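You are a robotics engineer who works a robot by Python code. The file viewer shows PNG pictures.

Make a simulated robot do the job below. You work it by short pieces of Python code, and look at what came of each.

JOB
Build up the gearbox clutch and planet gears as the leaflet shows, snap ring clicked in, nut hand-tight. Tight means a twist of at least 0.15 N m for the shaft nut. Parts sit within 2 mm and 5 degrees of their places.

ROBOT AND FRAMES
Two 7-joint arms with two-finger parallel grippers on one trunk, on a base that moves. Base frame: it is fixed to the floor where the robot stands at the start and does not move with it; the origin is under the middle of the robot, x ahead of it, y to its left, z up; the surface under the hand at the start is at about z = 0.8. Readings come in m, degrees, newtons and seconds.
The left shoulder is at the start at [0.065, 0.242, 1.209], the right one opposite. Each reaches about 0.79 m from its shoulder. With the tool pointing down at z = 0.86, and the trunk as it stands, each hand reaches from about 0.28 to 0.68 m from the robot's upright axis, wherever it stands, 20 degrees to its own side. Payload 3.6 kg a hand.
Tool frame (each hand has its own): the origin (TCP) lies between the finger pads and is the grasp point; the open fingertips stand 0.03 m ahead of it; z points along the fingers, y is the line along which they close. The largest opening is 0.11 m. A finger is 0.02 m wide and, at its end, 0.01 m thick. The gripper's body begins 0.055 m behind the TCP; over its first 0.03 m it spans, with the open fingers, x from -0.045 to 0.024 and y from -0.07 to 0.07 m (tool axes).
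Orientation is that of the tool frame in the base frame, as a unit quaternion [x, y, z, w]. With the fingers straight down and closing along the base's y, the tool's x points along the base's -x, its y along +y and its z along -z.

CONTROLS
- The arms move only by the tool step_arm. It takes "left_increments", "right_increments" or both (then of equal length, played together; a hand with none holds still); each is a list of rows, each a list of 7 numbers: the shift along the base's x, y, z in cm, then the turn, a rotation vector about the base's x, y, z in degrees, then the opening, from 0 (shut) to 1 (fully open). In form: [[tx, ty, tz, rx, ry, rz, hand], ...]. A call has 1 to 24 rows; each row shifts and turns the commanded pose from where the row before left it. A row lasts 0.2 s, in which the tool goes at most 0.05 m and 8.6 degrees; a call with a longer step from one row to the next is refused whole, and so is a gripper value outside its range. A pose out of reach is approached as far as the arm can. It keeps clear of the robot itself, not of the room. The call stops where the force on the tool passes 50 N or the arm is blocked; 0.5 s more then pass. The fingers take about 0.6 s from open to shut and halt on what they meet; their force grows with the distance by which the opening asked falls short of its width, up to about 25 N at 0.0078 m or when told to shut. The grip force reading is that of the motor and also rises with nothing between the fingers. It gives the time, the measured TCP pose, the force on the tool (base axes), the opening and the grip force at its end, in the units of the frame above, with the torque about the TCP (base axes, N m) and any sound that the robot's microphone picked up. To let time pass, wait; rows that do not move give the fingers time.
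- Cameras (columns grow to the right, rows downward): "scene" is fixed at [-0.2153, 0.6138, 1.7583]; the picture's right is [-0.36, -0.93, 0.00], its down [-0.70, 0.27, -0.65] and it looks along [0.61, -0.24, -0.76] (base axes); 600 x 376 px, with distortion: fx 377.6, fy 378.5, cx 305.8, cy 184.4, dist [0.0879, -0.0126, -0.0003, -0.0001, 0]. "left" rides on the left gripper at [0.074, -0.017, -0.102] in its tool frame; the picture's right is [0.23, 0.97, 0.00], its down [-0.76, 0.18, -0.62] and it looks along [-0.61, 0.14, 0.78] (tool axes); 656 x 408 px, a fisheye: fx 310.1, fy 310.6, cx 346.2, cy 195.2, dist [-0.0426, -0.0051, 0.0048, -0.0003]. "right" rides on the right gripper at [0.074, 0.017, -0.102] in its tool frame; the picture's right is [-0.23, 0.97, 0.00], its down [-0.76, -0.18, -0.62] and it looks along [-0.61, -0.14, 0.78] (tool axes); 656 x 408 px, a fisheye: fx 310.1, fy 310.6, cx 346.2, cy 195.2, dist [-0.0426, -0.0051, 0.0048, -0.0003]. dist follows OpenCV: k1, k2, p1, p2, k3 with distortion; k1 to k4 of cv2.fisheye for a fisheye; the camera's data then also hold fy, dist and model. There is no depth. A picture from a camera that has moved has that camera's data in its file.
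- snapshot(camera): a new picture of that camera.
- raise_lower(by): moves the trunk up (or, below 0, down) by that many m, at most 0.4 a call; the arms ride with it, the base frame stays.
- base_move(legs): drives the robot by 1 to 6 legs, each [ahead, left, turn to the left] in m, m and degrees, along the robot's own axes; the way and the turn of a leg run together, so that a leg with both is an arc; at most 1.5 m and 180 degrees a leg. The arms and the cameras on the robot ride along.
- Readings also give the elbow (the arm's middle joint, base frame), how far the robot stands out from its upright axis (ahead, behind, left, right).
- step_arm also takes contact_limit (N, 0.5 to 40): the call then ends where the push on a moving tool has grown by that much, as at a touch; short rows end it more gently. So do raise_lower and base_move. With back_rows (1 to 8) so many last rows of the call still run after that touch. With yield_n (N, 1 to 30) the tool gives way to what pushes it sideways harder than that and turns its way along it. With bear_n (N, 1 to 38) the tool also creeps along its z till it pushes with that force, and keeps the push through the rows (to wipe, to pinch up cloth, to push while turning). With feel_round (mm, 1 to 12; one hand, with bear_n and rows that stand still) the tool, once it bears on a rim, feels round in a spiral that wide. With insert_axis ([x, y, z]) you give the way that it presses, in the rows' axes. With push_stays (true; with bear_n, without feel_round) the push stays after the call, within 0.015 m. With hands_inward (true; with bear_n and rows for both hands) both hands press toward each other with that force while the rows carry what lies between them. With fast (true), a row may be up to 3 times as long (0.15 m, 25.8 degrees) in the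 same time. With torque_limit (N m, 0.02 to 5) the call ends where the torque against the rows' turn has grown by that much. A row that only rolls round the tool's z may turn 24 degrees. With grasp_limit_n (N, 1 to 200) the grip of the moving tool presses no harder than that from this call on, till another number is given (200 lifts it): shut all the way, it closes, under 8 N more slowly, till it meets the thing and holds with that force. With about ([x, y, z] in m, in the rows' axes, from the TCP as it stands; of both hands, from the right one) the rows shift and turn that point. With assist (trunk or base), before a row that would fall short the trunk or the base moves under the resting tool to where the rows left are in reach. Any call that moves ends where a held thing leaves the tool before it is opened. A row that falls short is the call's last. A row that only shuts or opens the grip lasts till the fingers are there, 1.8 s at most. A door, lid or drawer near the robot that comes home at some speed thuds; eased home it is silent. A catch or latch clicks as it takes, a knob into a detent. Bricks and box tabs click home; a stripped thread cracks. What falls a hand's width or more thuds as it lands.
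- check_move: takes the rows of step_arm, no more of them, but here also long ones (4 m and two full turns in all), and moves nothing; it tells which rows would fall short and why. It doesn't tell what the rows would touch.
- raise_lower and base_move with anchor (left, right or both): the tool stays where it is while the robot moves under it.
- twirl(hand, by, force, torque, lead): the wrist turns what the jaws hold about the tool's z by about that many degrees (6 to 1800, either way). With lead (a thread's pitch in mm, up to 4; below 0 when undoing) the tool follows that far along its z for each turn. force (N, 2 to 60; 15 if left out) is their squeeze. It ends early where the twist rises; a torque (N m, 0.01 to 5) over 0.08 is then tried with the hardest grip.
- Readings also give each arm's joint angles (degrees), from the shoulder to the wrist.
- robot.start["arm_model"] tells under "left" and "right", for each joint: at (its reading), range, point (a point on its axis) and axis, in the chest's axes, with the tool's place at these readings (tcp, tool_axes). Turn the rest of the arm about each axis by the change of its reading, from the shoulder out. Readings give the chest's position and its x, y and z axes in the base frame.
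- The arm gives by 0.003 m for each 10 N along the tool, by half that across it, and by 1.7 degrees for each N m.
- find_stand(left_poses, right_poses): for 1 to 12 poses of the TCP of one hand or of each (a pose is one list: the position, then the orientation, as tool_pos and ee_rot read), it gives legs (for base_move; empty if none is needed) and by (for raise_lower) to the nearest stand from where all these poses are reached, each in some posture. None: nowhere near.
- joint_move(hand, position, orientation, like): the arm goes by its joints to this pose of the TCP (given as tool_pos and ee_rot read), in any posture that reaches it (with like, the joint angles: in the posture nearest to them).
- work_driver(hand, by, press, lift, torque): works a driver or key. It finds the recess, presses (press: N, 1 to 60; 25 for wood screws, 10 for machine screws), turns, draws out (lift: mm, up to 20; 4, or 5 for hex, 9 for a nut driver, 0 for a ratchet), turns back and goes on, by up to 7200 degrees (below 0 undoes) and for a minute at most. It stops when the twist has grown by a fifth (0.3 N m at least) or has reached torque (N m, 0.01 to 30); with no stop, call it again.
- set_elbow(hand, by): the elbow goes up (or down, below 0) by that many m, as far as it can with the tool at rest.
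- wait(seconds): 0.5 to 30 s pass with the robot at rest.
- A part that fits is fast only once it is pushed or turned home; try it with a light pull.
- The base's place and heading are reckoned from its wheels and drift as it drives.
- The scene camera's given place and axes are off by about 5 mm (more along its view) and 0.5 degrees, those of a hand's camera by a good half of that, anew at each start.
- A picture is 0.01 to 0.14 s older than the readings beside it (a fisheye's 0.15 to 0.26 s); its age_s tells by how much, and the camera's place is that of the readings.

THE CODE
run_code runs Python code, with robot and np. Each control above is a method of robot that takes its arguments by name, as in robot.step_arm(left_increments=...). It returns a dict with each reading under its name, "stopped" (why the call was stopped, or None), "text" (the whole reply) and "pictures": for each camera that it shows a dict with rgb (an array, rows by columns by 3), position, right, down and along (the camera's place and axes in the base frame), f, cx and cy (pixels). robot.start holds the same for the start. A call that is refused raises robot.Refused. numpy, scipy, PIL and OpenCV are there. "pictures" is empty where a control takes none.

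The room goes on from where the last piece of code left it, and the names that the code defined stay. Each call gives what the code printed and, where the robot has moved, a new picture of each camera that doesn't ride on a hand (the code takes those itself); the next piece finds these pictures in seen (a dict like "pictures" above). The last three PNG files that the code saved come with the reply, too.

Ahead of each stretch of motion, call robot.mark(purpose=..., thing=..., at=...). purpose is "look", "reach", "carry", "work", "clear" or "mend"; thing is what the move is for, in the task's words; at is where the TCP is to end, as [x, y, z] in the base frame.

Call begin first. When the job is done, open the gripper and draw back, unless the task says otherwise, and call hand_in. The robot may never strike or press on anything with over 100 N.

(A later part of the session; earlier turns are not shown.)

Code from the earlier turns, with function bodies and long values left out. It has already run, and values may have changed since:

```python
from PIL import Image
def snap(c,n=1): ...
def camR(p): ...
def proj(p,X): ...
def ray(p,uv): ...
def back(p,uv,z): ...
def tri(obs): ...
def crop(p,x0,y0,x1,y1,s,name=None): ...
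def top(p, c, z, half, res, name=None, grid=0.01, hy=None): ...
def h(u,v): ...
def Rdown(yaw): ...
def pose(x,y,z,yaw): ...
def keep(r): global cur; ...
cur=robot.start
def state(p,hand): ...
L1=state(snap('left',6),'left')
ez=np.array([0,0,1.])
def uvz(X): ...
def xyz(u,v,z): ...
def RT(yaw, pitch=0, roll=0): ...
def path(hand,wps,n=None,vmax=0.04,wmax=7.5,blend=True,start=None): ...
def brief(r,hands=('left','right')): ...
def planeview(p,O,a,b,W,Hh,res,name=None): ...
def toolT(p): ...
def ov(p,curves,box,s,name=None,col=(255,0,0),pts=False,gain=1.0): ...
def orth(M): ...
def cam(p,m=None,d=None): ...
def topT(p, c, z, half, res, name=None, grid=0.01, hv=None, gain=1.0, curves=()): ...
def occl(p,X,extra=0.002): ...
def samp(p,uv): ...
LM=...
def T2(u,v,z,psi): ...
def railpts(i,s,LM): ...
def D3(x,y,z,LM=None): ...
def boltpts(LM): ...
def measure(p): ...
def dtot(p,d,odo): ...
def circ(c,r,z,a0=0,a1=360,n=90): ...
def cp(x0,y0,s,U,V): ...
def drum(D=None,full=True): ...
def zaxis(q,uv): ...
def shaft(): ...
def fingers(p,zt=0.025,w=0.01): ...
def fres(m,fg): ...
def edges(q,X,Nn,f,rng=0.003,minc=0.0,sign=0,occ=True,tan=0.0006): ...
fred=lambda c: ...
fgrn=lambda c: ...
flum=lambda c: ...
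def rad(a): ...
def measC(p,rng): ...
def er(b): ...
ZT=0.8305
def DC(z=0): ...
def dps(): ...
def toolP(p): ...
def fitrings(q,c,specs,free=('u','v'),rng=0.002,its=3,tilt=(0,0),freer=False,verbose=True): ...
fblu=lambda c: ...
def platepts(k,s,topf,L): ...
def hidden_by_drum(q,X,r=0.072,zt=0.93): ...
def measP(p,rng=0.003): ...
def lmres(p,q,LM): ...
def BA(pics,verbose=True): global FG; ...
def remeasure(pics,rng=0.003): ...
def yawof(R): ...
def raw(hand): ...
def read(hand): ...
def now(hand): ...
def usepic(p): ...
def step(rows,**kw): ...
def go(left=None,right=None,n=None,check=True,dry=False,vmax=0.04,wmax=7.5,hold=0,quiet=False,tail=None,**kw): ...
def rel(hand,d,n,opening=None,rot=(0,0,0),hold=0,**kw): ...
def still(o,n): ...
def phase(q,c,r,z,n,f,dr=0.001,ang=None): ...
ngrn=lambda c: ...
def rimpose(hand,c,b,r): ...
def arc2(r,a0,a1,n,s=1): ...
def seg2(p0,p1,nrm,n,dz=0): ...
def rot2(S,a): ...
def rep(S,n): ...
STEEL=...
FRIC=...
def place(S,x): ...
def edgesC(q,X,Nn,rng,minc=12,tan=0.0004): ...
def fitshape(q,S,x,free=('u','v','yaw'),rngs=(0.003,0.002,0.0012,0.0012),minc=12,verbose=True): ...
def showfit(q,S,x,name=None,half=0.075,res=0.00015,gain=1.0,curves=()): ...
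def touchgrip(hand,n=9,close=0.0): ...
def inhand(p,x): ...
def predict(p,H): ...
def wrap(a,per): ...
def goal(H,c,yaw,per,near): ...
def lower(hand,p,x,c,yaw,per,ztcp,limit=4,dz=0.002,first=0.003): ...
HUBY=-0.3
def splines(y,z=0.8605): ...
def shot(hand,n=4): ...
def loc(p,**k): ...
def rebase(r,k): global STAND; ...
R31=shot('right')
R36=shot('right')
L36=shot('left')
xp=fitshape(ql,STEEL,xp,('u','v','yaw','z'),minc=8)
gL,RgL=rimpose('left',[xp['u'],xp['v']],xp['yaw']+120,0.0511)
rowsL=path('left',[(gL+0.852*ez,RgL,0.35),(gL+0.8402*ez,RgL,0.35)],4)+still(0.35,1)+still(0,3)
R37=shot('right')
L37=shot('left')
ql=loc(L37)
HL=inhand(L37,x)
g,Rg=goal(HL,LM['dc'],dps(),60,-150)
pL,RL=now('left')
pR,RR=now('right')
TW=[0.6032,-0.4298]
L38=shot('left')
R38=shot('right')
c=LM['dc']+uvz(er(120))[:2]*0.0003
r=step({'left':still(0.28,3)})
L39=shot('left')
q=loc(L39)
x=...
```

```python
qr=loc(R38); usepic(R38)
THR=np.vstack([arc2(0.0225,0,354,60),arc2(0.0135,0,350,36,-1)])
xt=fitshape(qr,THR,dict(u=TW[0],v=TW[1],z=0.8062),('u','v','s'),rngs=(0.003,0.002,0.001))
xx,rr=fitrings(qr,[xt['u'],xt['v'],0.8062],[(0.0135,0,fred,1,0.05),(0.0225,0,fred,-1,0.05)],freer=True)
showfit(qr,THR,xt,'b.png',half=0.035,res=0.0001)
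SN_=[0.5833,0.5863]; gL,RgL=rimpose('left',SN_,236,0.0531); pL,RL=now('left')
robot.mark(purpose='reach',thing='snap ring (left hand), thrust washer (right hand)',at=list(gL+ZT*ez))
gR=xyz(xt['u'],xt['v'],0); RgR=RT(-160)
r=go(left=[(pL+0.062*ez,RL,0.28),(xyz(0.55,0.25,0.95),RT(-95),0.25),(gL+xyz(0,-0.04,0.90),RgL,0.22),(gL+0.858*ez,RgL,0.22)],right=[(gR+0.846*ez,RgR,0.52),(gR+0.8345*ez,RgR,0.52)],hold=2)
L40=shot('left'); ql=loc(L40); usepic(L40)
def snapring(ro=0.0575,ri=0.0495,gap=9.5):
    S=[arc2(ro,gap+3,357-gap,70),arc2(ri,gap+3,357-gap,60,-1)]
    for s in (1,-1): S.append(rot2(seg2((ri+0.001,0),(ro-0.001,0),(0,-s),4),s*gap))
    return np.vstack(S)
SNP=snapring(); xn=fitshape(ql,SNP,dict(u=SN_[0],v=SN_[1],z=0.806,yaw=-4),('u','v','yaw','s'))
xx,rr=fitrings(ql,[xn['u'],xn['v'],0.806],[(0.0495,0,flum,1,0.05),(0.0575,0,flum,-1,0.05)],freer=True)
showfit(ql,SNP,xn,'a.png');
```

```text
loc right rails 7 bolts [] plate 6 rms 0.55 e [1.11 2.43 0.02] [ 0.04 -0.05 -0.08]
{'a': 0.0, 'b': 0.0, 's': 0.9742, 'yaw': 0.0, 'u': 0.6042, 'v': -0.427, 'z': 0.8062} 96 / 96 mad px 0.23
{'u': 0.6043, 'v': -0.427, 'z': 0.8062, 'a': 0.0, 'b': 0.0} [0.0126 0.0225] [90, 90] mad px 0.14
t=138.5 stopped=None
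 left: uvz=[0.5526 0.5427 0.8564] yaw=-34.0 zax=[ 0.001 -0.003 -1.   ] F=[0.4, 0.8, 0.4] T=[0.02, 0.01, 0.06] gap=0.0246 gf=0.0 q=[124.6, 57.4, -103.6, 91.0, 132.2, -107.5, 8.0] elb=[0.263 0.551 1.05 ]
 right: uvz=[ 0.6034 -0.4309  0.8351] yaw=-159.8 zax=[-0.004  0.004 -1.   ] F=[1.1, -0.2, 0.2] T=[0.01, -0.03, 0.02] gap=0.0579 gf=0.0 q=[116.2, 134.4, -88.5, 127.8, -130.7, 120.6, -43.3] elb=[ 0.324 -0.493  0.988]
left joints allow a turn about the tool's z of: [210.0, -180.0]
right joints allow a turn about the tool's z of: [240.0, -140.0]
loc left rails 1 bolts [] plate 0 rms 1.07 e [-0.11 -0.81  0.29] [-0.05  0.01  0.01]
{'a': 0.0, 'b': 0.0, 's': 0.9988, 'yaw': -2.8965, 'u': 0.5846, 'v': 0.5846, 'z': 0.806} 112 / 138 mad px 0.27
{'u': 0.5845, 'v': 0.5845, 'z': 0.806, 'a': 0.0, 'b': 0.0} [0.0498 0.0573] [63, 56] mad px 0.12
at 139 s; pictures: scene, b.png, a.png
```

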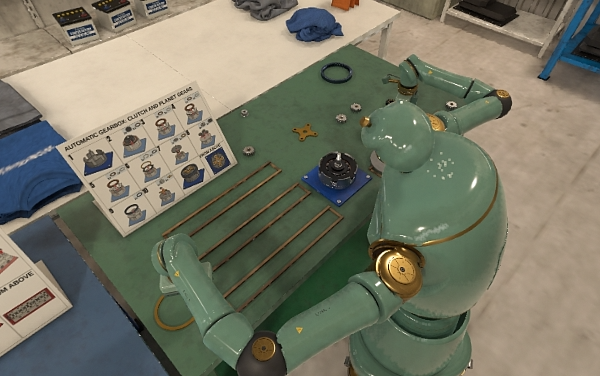

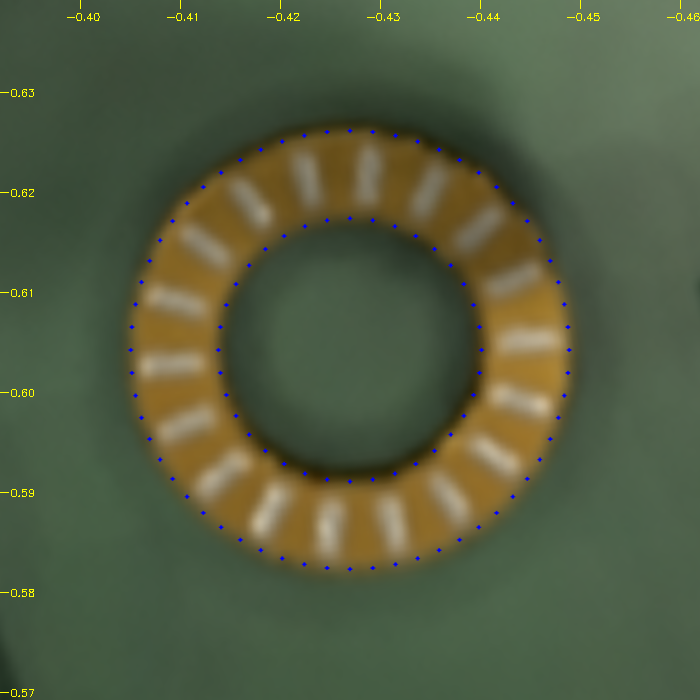

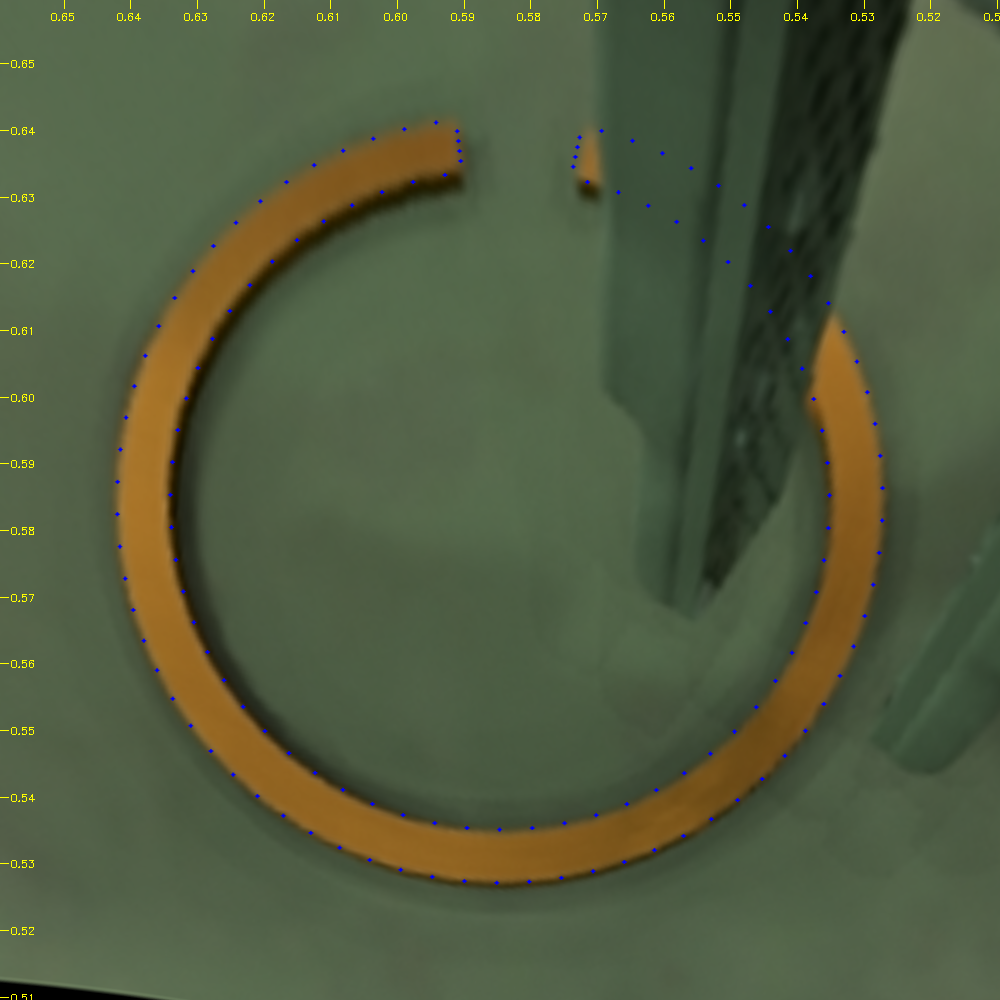

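```python
THR=np.vstack([arc2(0.022,0,354,60),arc2(0.013,0,350,36,-1)])
gL,RgL=rimpose('left',[xn['u'],xn['v']],xn['yaw']+240,0.053)
r=go(left=[(gL+0.845*ez,RgL,0.2),(gL+0.8342*ez,RgL,0.2)],n=4)
zl=touchgrip('left'); zr=touchgrip('right')
L41=shot('left');R41=shot('right'); ql=loc(L41); qr=loc(R41); usepic(L41); usepic(R41)
x=fitshape(ql,SNP,dict(xn,s=1.),('u','v','yaw','z')); HL=inhand(L41,x); x=fitshape(qr,THR,dict(xt,s=1.),('u','v')); HR=inhand(R41,x); print(HL,HR)
assert 0.006<cur['left_finger_gap']<0.011 and 0.04<cur['right_finger_gap']<0.046
g,Rg=goal(HL,LM['dc'],180+dps(),360,-210); pL,RL=now('left'); pR,RR=now('right'); print(yawof(Rg))
robot.mark(purpose='carry',thing='snap ring',at=list(g+0.898*ez))
wp=[(pL+0.035*ez,RT(-38)),(xyz(0.57,0.36,0.945),RT(-95)),(xyz(0.585,0.17,0.968),RT(-160)),(g+0.968*ez,Rg)]
r=go(left=wp,right=[(pR+0.06*ez,RR)],wmax=8.2,tail={'left':still(0,1)+[[0,0,-1.5,0,0,0,0]]*4},hold=2)
L42=shot('left'); q=loc(L42,loose=1.5); x=fitshape(q,SNP,predict(L42,HL),('u','v','yaw','a','b')); print(predict(L42,HL))
ov(q,drum(full=False),(270,0,600,260),4,'a.png',gain=1.3);
R42=shot('right'); crop(R42,0,0,656,408,2,'b.png');
```

```text
t=139.6 stopped=None
 left: uvz=[0.5567 0.5419 0.833 ] yaw=-33.2 zax=[-0.001 -0.002 -1.   ] F=[-0.4, 0.1, 0.3] T=[0.03, 0.02, 0.0] gap=0.0226 gf=0.0 q=[121.4, 56.9, -103.5, 90.7, 129.0, -104.1, 7.4] elb=[0.265 0.554 1.042]
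left joints allow a turn about the tool's z of: [190.0, -180.0]
t=141.4 stopped=stopped in row 7 (left hand): the force on the tool changed by as much as was asked; the commanded pose now lies on the row's line, as far along as the tool got
 left: uvz=[0.5564 0.541  0.8299] yaw=-33.2 zax=[-0.001 -0.002 -1.   ] F=[-1.3, -1.3, 0.5] T=[0.05, 0.02, 0.01] gap=0.0224 gf=0.1 q=[120.9, 56.9, -103.4, 90.8, 128.4, -103.6, 7.4] elb=[0.267 0.554 1.04 ]
left joints allow a turn about the tool's z of: [190.0, -180.0]
stopped in row 7 (left hand): the force on the tool changed by as much as was asked; the commanded pose now lies on the row's line, as far along as the tool got
t=142.6 stopped=None
 left: uvz=[0.5568 0.5412 0.8299] yaw=-33.1 zax=[-0.001 -0.002 -1.   ] F=[0.1, -0.1, 1.5] T=[0.02, 0.05, 0.02] gap=0.0067 gf=25.2 q=[120.9, 56.9, -103.4, 90.7, 128.4, -103.6, 7.4] elb=[0.269 0.554 1.041]
left joints allow a turn about the tool's z of: [190.0, -180.0]
t=144.6 stopped=stopped in row 7 (right hand): the force on the tool changed by as much as was asked; the commanded pose now lies on the row's line, as far along as the tool got
 right: uvz=[ 0.6039 -0.4305  0.8302] yaw=-159.8 zax=[-0.004  0.002 -1.   ] F=[-0.6, -1.0, 1.3] T=[-0.05, -0.06, -0.03] gap=0.058 gf=0.1 q=[116.4, 134.4, -89.5, 127.8, -131.0, 119.7, -42.7] elb=[ 0.322 -0.492  0.984]
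right joints allow a turn about the tool's z of: [240.0, -140.0]
stopped in row 7 (right hand): the force on the tool changed by as much as was asked; the commanded pose now lies on the row's line, as far along as the tool got
t=145.7 stopped=None
 right: uvz=[ 0.6037 -0.4304  0.8302] yaw=-159.8 zax=[-0.004 -0.002 -1.   ] F=[-0.1, 0.0, 0.7] T=[-0.01, -0.03, -0.01] gap=0.0421 gf=24.9 q=[116.2, 134.4, -89.5, 127.9, -131.0, 119.6, -42.6] elb=[ 0.323 -0.493  0.985]
right joints allow a turn about the tool's z of: [240.0, -140.0]
loc left rails 2 bolts [] plate 0 rms 0.33 e [-0.06 -0.61  0.3 ] [-0.03  0.01  0.01]
loc right rails 4 bolts [] plate 1 rms 0.62 e [1.25 2.7  0.3 ] [ 0.05 -0.02 -0.07]
{'a': 0.0, 'b': 0.0, 's': 1.0, 'yaw': -4.5266, 'u': 0.586, 'v': 0.5849, 'z': 0.8058} 89 / 138 mad px 0.24
{'a': 0.0, 'b': 0.0, 's': 1.0, 'yaw': 0.0, 'u': 0.6052, 'v': -0.4272, 'z': 0.8062} 78 / 96 mad px 0.35
{'c': array([-0.00044401,  0.05350436,  0.02445926]), 'dy': np.float64(28.64988574378496)} {'c': array([ 0.0003784 , -0.00040178,  0.02445819]), 'dy': np.float64(159.82842941691584)}
150.9368057325701
t=152.3 stopped=None
 left: uvz=[0.603  0.0156 0.9075] yaw=150.9 zax=[ 0.003 -0.004 -1.   ] F=[0.6, 0.1, -1.5] T=[0.07, -0.04, 0.01] gap=0.0067 gf=24.8 q=[111.1, -14.3, -74.7, 86.6, 138.8, -132.5, -84.1] elb=[0.507 0.28  1.023]
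 right: uvz=[ 0.6029 -0.43    0.8903] yaw=-159.8 zax=[-0.004 -0.002 -1.   ] F=[-0.2, 0.2, -0.4] T=[0.01, 0.02, -0.03] gap=0.0421 gf=25.3 q=[110.2, 132.8, -75.3, 126.2, -127.0, 128.3, -47.0] elb=[ 0.331 -0.496  1.012]
left joints allow a turn about the tool's z of: [110.0, -300.0]
right joints allow a turn about the tool's z of: [240.0, -130.0]
loc left rails 3 bolts [0] plate 10 rms 0.36 e [0.71 0.29 0.05] [ 0.04 -0.08 -0.01]
{'a': 0.0028, 'b': 0.0009, 's': 1.0, 'yaw': 179.3351, 'u': 0.5776, 'v': -0.0319, 'z': 0.8833} 86 / 138 mad px 0.25
{'u': np.float64(0.5774630224770484), 'v': np.float64(-0.032071571576119215), 'z': np.float64(0.8833435805998145), 'yaw': np.float64(179.56811723681295)}
at 152 s; pictures: scene, a.png, b.png
```

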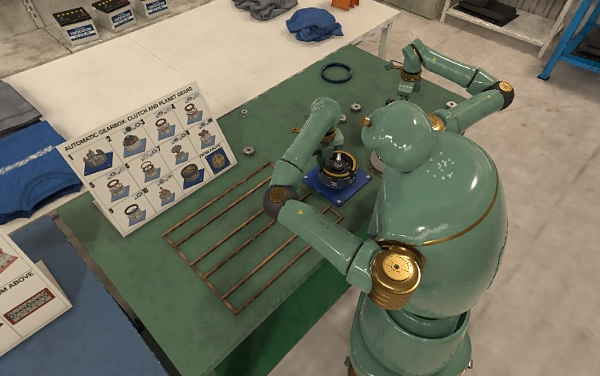

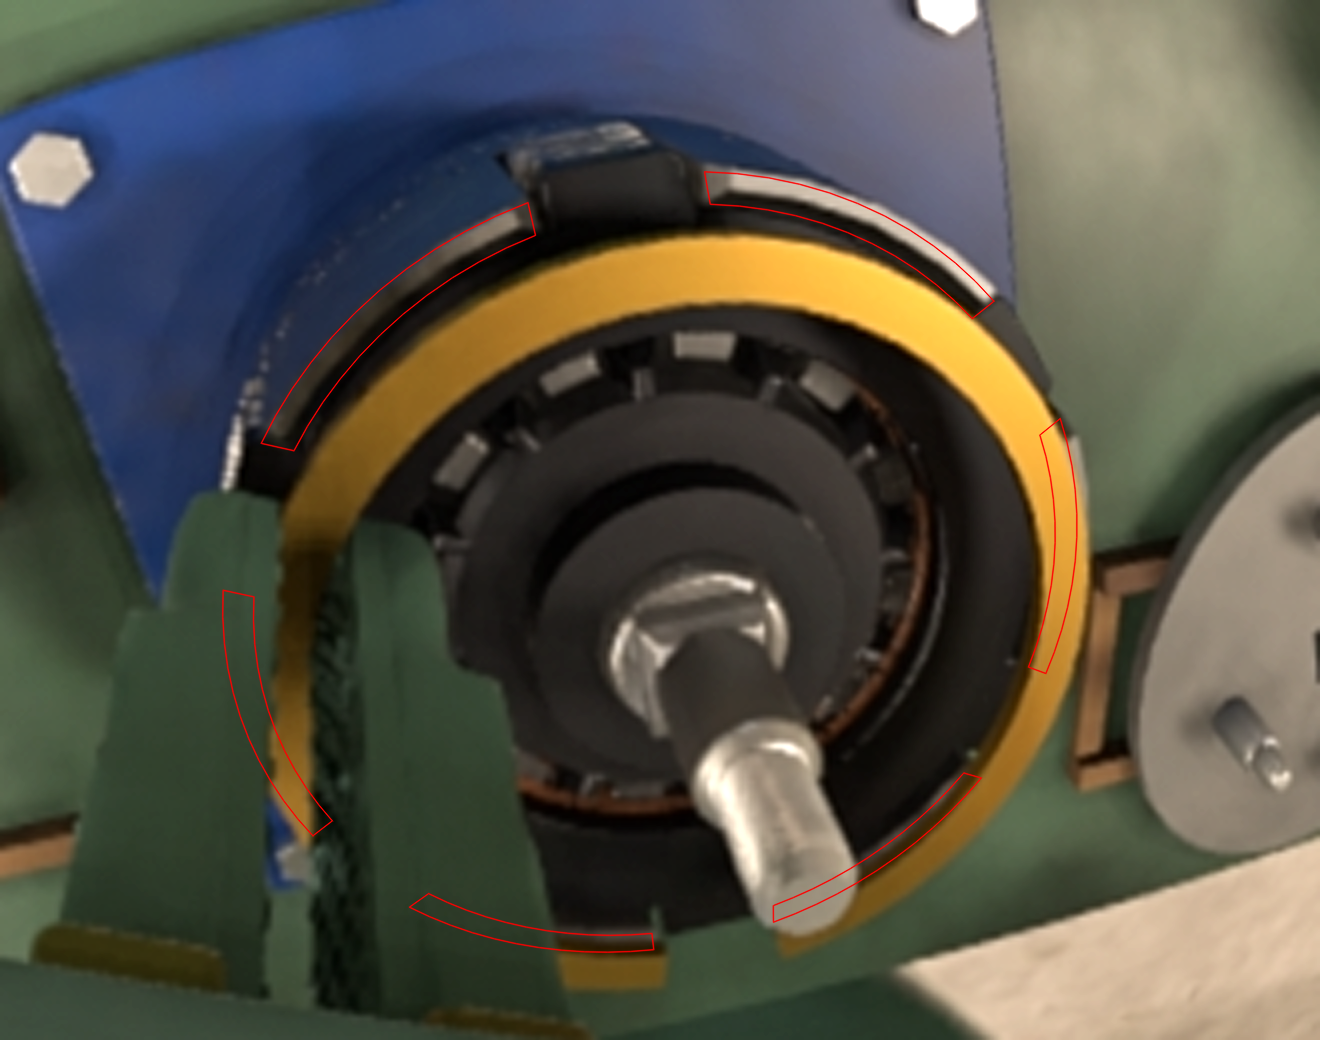

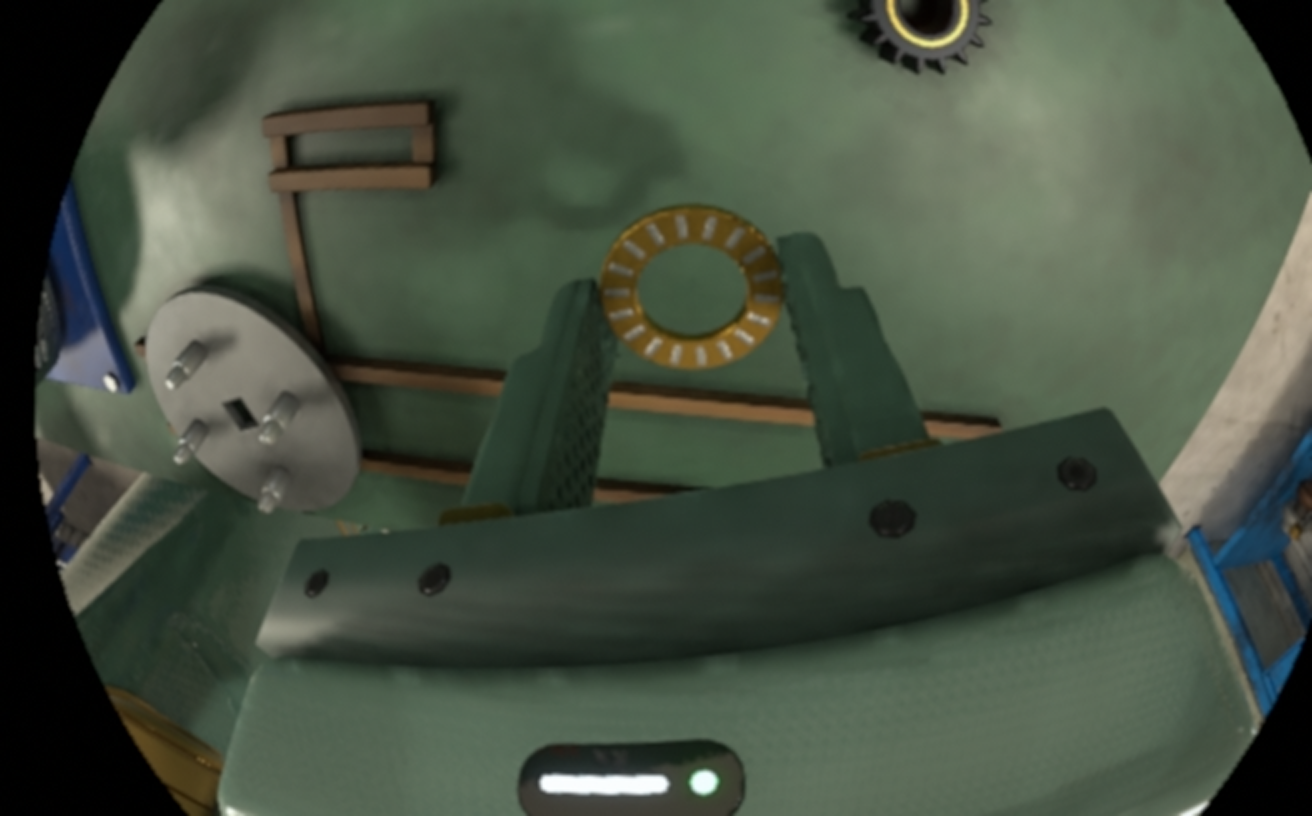

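```python
r=lower('left',L42,x,LM['dc'],180+dps(),360,0.8975,limit=3)
r=step({'left':still(0.15,3)}); brief(r,['left'])
L43=shot('left'); q=loc(L43); usepic(L43)
x=fitshape(q,SNP,dict(u=LM['dc'][0],v=LM['dc'][1],z=0.8695,yaw=179.6),('u','v','yaw','z'),rngs=(0.002,0.0015,0.001))
x2=fitshape(q,SNP,x,('u','v','yaw','z','a','b'),rngs=(0.001,0.001))
ov(q,[],(270,0,600,260),4,'a.png',gain=1.3); showfit(q,SNP,x,'b.png',gain=1.3);
```

```text
corr [-0.97 -0.74 -0.  ] 0.25
t=154.1 stopped=stopped in row 5 (left hand): the force on the tool changed by as much as was asked; the commanded pose now lies on the row's line, as far along as the tool got
 left: uvz=[0.602  0.0146 0.8996] yaw=151.3 zax=[ 0.003  0.001 -1.   ] F=[0.2, 0.2, 0.1] T=[0.01, -0.04, 0.02] gap=0.0067 gf=25.0 q=[110.1, -14.3, -75.3, 87.1, 137.7, -132.0, -83.9] elb=[0.509 0.277 1.016]
left joints allow a turn about the tool's z of: [110.0, -300.0]
stopped in row 5 (left hand): the force on the tool changed by as much as was asked; the commanded pose now lies on the row's line, as far along as the tool got
t=155.0 stopped=None
 left: uvz=[0.6031 0.0132 0.8997] yaw=151.3 zax=[ 0.002 -0.001 -1.   ] F=[-0.5, -0.5, 0.2] T=[0.03, 0.03, 0.02] gap=0.0165 gf=0.1 q=[110.1, -14.4, -75.4, 87.0, 137.6, -131.9, -83.9] elb=[0.509 0.277 1.016]
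left joints allow a turn about the tool's z of: [110.0, -300.0]
loc left rails 2 bolts [0] plate 10 rms 0.52 e [ 0.33 -0.72 -0.27] [-0.08 -0.03 -0.  ]
{'a': 0.0, 'b': 0.0, 's': 1.0, 'yaw': 180.1329, 'u': 0.5771, 'v': -0.0324, 'z': 0.8717} 102 / 138 mad px 0.27
{'a': 0.0018, 'b': -0.0047, 's': 1.0, 'yaw': 180.1851, 'u': 0.577, 'v': -0.0324, 'z': 0.8716} 102 / 138 mad px 0.25
at 155 s; pictures: scene, a.png, b.png
```

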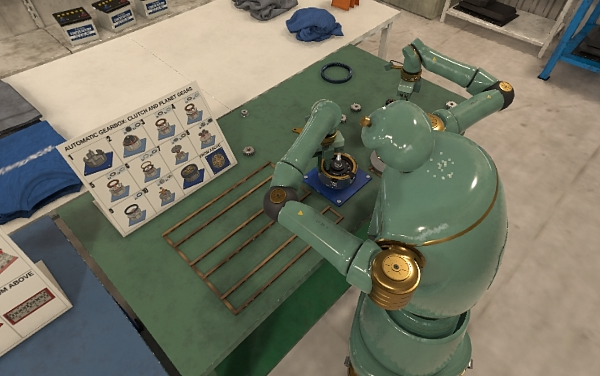

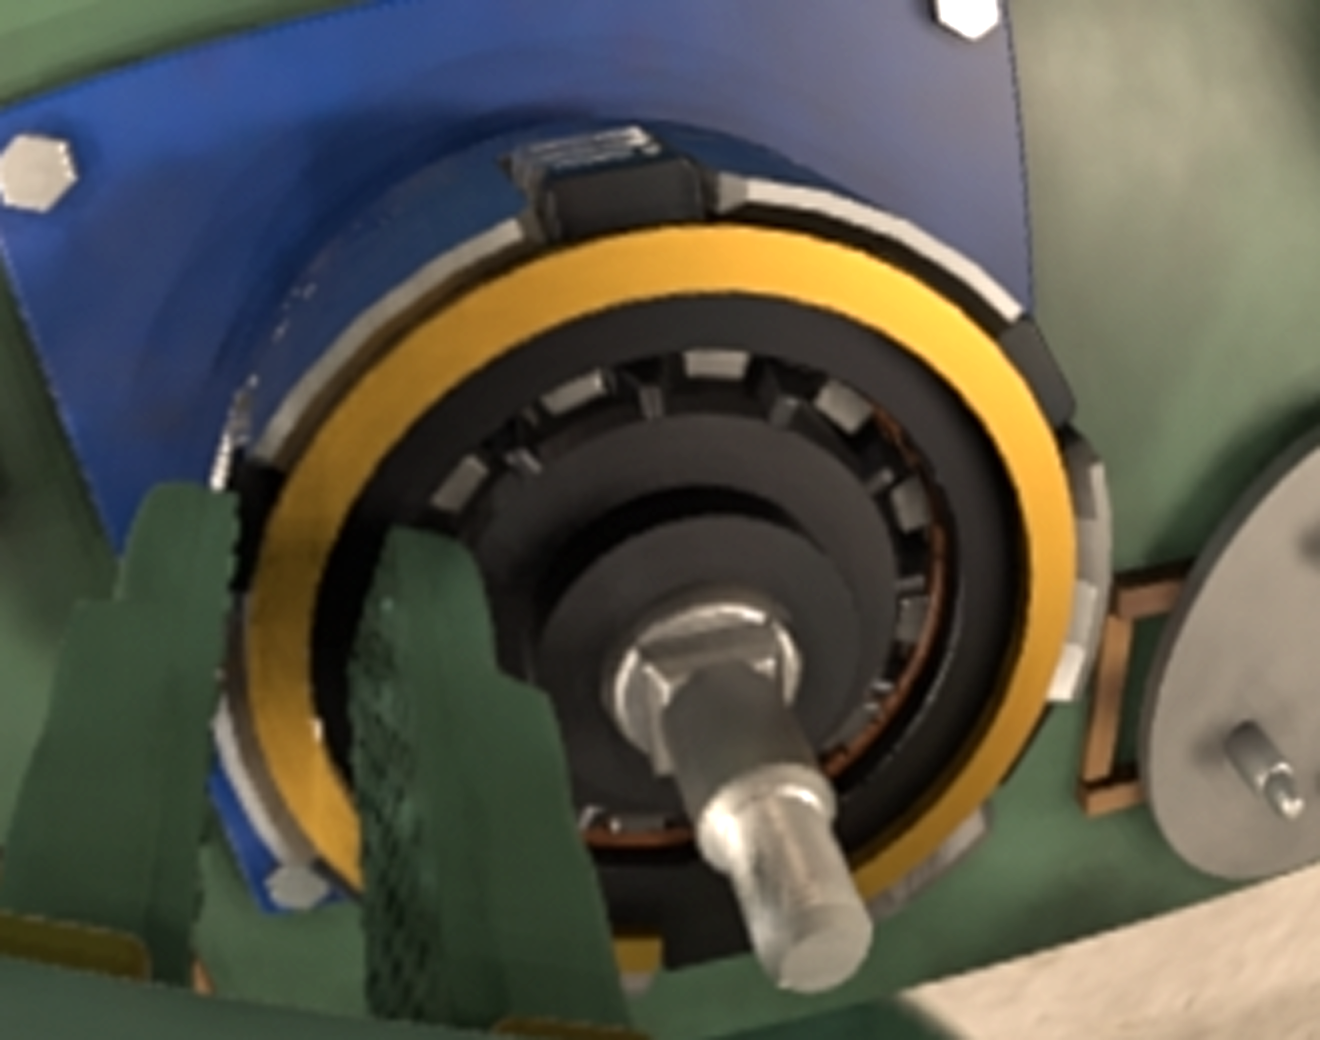

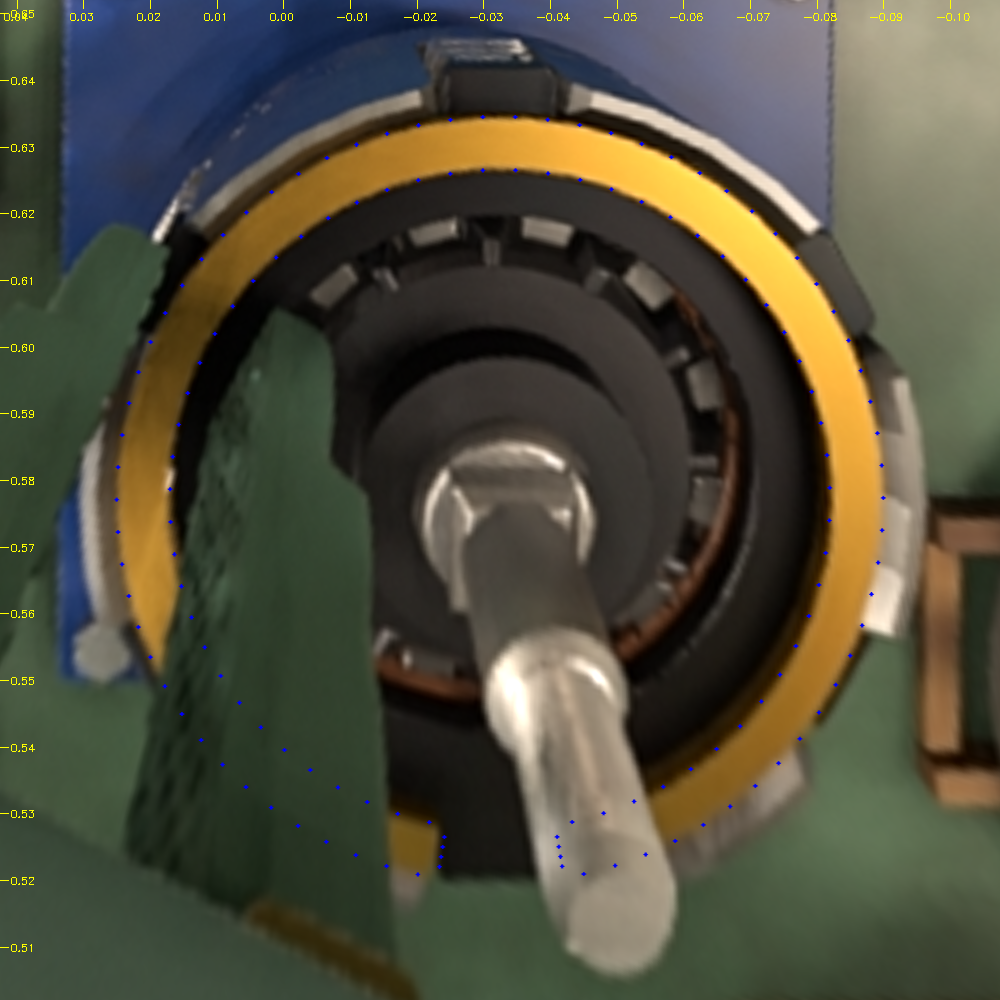

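```python
pL,RL=now('left'); Rg=RT(150+dps())
robot.mark(purpose='work',thing='snap ring',at=list(DC(0.896)))
r=go(left=[(pL+0.06*ez,Rg,0.15),(DC(0.96),Rg,0.835),(DC(0.908),Rg,0.835)],vmax=0.022,hold=2)
L44=shot('left'); q=loc(L44); usepic(L44); t,R=now('left'); print(uvz(t),LM['dc'])
d=DC()-t*[1,1,0]; o=0.835
r=step({'left':[list(np.r_[d*100-[0,0,0.3],0,0,0,o]),[0,0,-0.3,0,0,0,o]]+[[0,0,-0.1,0,0,0,o]]*17},contact_limit=28); brief(r,['left']); print(r['text'])
```

```text
t=157.5 stopped=None
 left: uvz=[ 0.576  -0.0318  0.9073] yaw=149.7 zax=[-0.005 -0.002 -1.   ] F=[0.0, -0.3, 0.4] T=[0.01, 0.0, -0.05] gap=0.092 gf=0.0 q=[113.7, -20.9, -76.4, 85.1, 138.7, -128.3, -82.6] elb=[0.507 0.243 1.036]
left joints allow a turn about the tool's z of: [100.0, -300.0]
loc left rails 2 bolts [] plate 11 rms 0.23 e [-0.14 -0.   -0.01] [-0.02  0.01 -0.02]
[ 0.57653548 -0.03253894  0.90785049] [ 0.57685681 -0.03272296]
t=161.7 stopped=stopped in row 18 (left hand): the force on the tool changed by as much as was asked; the commanded pose now lies on the row's line, as far along as the tool got
 left: uvz=[ 0.5777 -0.0333  0.8988] yaw=149.7 zax=[-0.001 -0.002 -1.   ] F=[-0.2, 0.1, 2.1] T=[0.03, -0.01, -0.06] gap=0.092 gf=0.0 q=[111.2, -21.1, -76.7, 85.5, 136.6, -128.9, -82.2] elb=[0.509 0.239 1.022]
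left joints allow a turn about the tool's z of: [100.0, -220.0]
heard: snap
stopped in row 18 (left hand): the force on the tool changed by as much as was asked; the commanded pose now lies on the row's line, as far along as the tool got
time: 161.7
left_tool_pos: [0.5365, 0.2168, 0.8988]
left_ee_rot: [0.999, -0.044, 0.0, 0.001]
left_contact_force: [-0.2, 0.1, 2.1]
left_wrist_torque: [0.03, -0.01, -0.06]
left_finger_gap: 0.092
left_finger_force: 0.0
left_joint angles: [111.2, -21.1, -76.7, 85.5, 136.6, -128.9, -82.2]
left_elbow: [0.3578, 0.4338, 1.0216]
right_tool_pos: [0.7288, -0.1312, 0.8904]
right_ee_rot: [0.922, 0.387, -0.002, 0.001]
right_contact_force: [0.6, -0.4, 0.9]
right_wrist_torque: [-0.01, -0.02, -0.04]
right_finger_gap: 0.0421
right_finger_force: 24.9
right_joint angles: [110.3, 132.8, -75.6, 126.3, -127.1, 128.1, -46.8]
right_elbow: [0.5101, -0.3061, 1.0178]
left joints allow a turn about the tool's z of: [100.0, -220.0]
trunk travel left (down, up): [-0.131, 0.632]
robot x, y, heading: [0.1665, 0.0462, 50.1]
stands out: [0.483, 0.306, 0.31, 0.605]
chest position: [0.2444, 0.1395, 1.0171]
chest axes: [[0.6035, 0.722, -0.3383], [-0.7672, 0.6415, 0.0003], [0.2173, 0.2593, 0.941]]
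heard: snap
stopped in row 18 (left hand): the force on the tool changed by as much as was asked; the commanded pose now lies on the row's line, as far along as the tool got
at 162 s; pictures: scene
```

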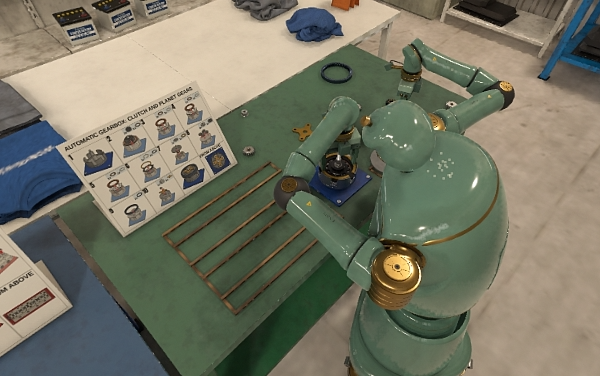

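```python
r=step({'left':[[0,0,0.5,0,0,0,o]]+still(o,2)}); brief(r,['left'])
L45=shot('left'); q=loc(L45); usepic(L45)
x=fitshape(q,SNP,dict(u=LM['dc'][0],v=LM['dc'][1],z=0.8695,yaw=180),('u','v','yaw','z'),rngs=(0.002,0.0015,0.001))
x2=fitshape(q,SNP,x,('u','v','yaw','z','a','b'),rngs=(0.001,0.001))
x0=fitshape(cam(L44),SNP,dict(u=LM['dc'][0],v=LM['dc'][1],z=0.8695,yaw=180),('u','v','yaw','z'),rngs=(0.002,0.0015,0.001))
crop(L44,170,20,520,260,4,'a.png');crop(L45,170,20,520,260,4,'b.png');
```

```text
t=163.0 stopped=None
 left: uvz=[ 0.5773 -0.0327  0.9022] yaw=149.7 zax=[-0.001 -0.002 -1.   ] F=[-0.4, -0.4, 0.2] T=[-0.01, -0.02, 0.02] gap=0.092 gf=0.1 q=[111.9, -21.0, -76.5, 85.4, 137.3, -129.0, -82.1] elb=[0.509 0.241 1.028]
left joints allow a turn about the tool's z of: [100.0, -200.0]
loc left rails 2 bolts [] plate 12 rms 0.3 e [-0.34  0.4  -0.27] [ 0.08  0.02 -0.03]
{'a': 0.0, 'b': 0.0, 's': 1.0, 'yaw': 179.8917, 'u': 0.5774, 'v': -0.033, 'z': 0.8713} 112 / 138 mad px 0.27
{'a': -0.0056, 'b': 0.0035, 's': 1.0, 'yaw': 179.8589, 'u': 0.5774, 'v': -0.033, 'z': 0.8711} 112 / 138 mad px 0.28
{'a': 0.0, 'b': 0.0, 's': 1.0, 'yaw': 179.8827, 'u': 0.577, 'v': -0.0329, 'z': 0.872} 116 / 138 mad px 0.33
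at 163 s; pictures: scene, a.png, b.png
```

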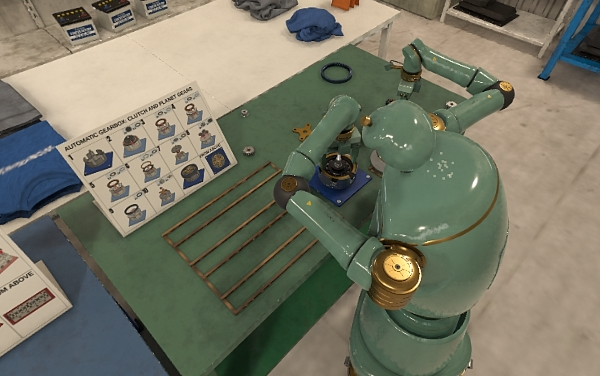

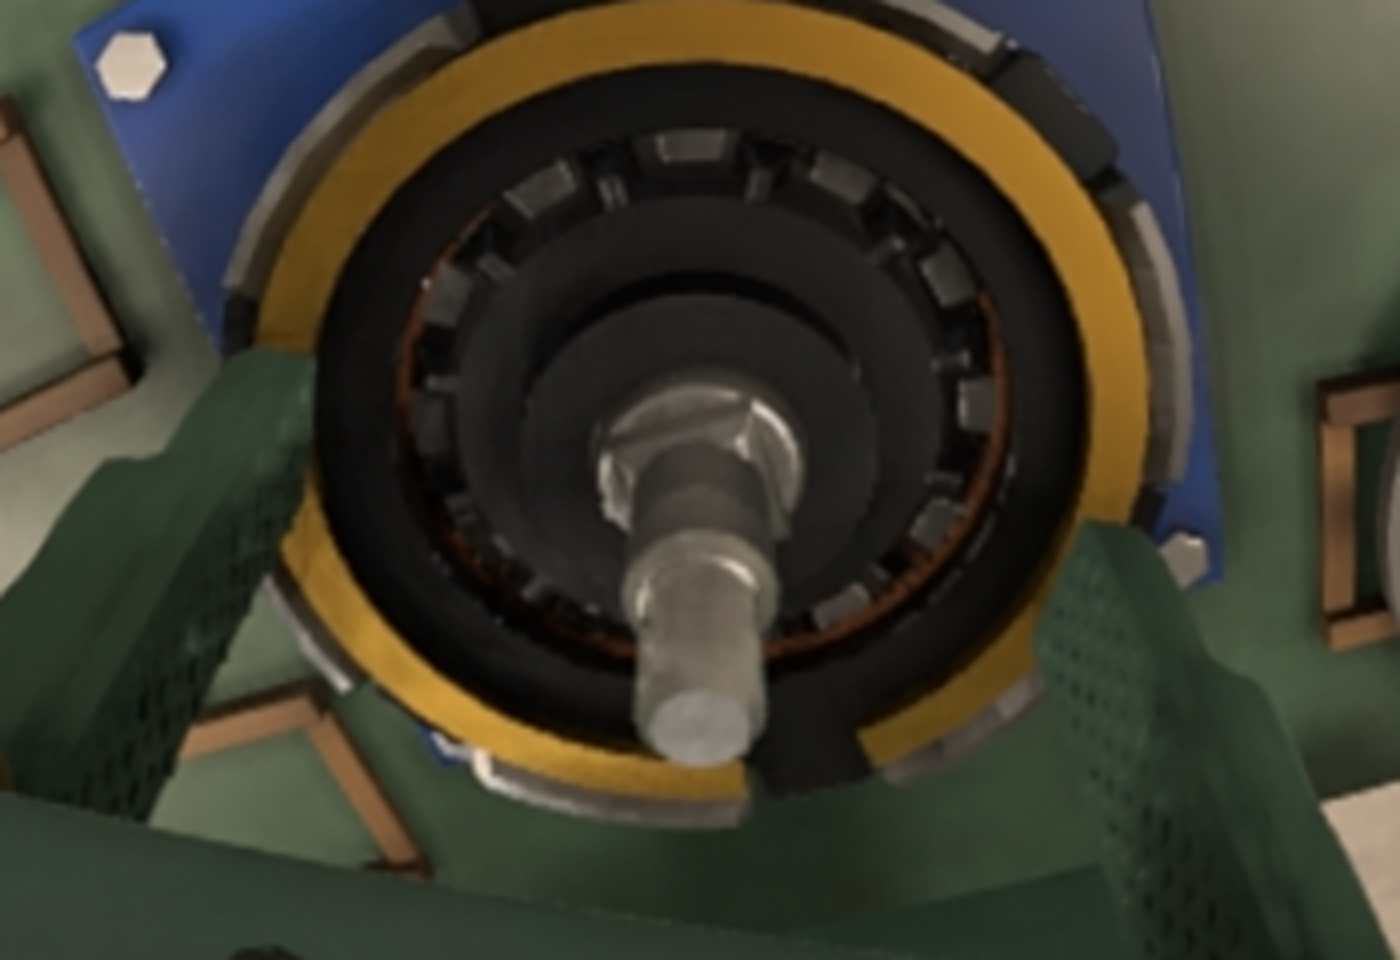

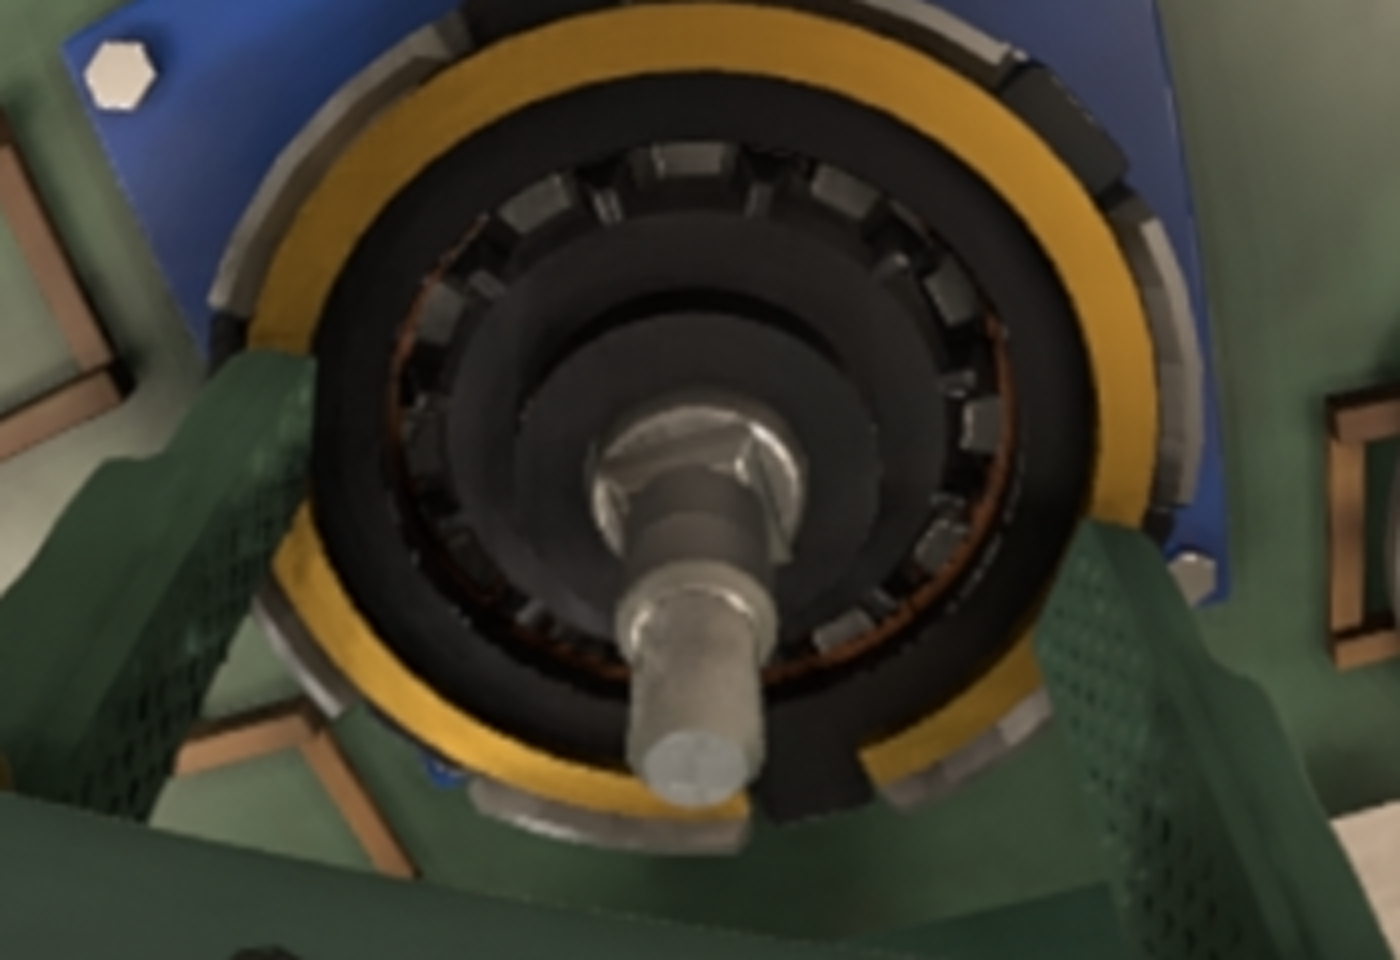

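```python
L45=shot('left',12); q=loc(L45)
def gam(a,g=0.55): return (255*(a/255.)**g).astype(np.uint8)
Image.fromarray(np.vstack([gam(crop(L44,270,160,450,240,8)),gam(crop(L45,270,160,450,240,8))])).save('a.png')
Image.fromarray(np.hstack([gam(crop(L44,380,0,490,170,6)),gam(crop(L45,380,0,490,170,6))])).save('b.png')
for p in (L43,L44,L45):
    qq=cam(p)
    xa=fitshape(qq,STEEL[np.hypot(STEEL[:,0],STEEL[:,1])<0.041],dict(u=0.5774,v=-0.0326,z=0.8667,yaw=0),('u','v','z'),rngs=(0.0015,0.001,0.0008),minc=4)
    xb=fitshape(qq,SNP,dict(u=LM['dc'][0],v=LM['dc'][1],z=0.871,yaw=180),('u','v','yaw','z'),rngs=(0.0015,0.001))
Image.fromarray(gam(crop(R31,80,130,200,270,8),0.7)).save('c.png')
```

```text
loc left rails 2 bolts [] plate 13 rms 0.3 e [-0.1   0.02 -0.01] [ 0.01  0.01 -0.03]
{'a': 0.0, 'b': 0.0, 's': 1.0, 'yaw': 0.0, 'u': 0.5777, 'v': -0.033, 'z': 0.8664} 37 / 60 mad px 0.19
{'a': 0.0, 'b': 0.0, 's': 1.0, 'yaw': 180.1337, 'u': 0.5771, 'v': -0.0324, 'z': 0.8717} 102 / 138 mad px 0.27
{'a': 0.0, 'b': 0.0, 's': 1.0, 'yaw': 0.0, 'u': 0.5773, 'v': -0.0334, 'z': 0.8669} 58 / 60 mad px 0.4
{'a': 0.0, 'b': 0.0, 's': 1.0, 'yaw': 179.8622, 'u': 0.577, 'v': -0.0329, 'z': 0.872} 116 / 138 mad px 0.33
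{'a': 0.0, 'b': 0.0, 's': 1.0, 'yaw': 0.0, 'u': 0.5774, 'v': -0.0331, 'z': 0.8673} 56 / 60 mad px 0.29
{'a': 0.0, 'b': 0.0, 's': 1.0, 'yaw': 179.869, 'u': 0.5773, 'v': -0.033, 'z': 0.8713} 112 / 138 mad px 0.28
at 163 s; pictures: a.png, b.png, c.png
```

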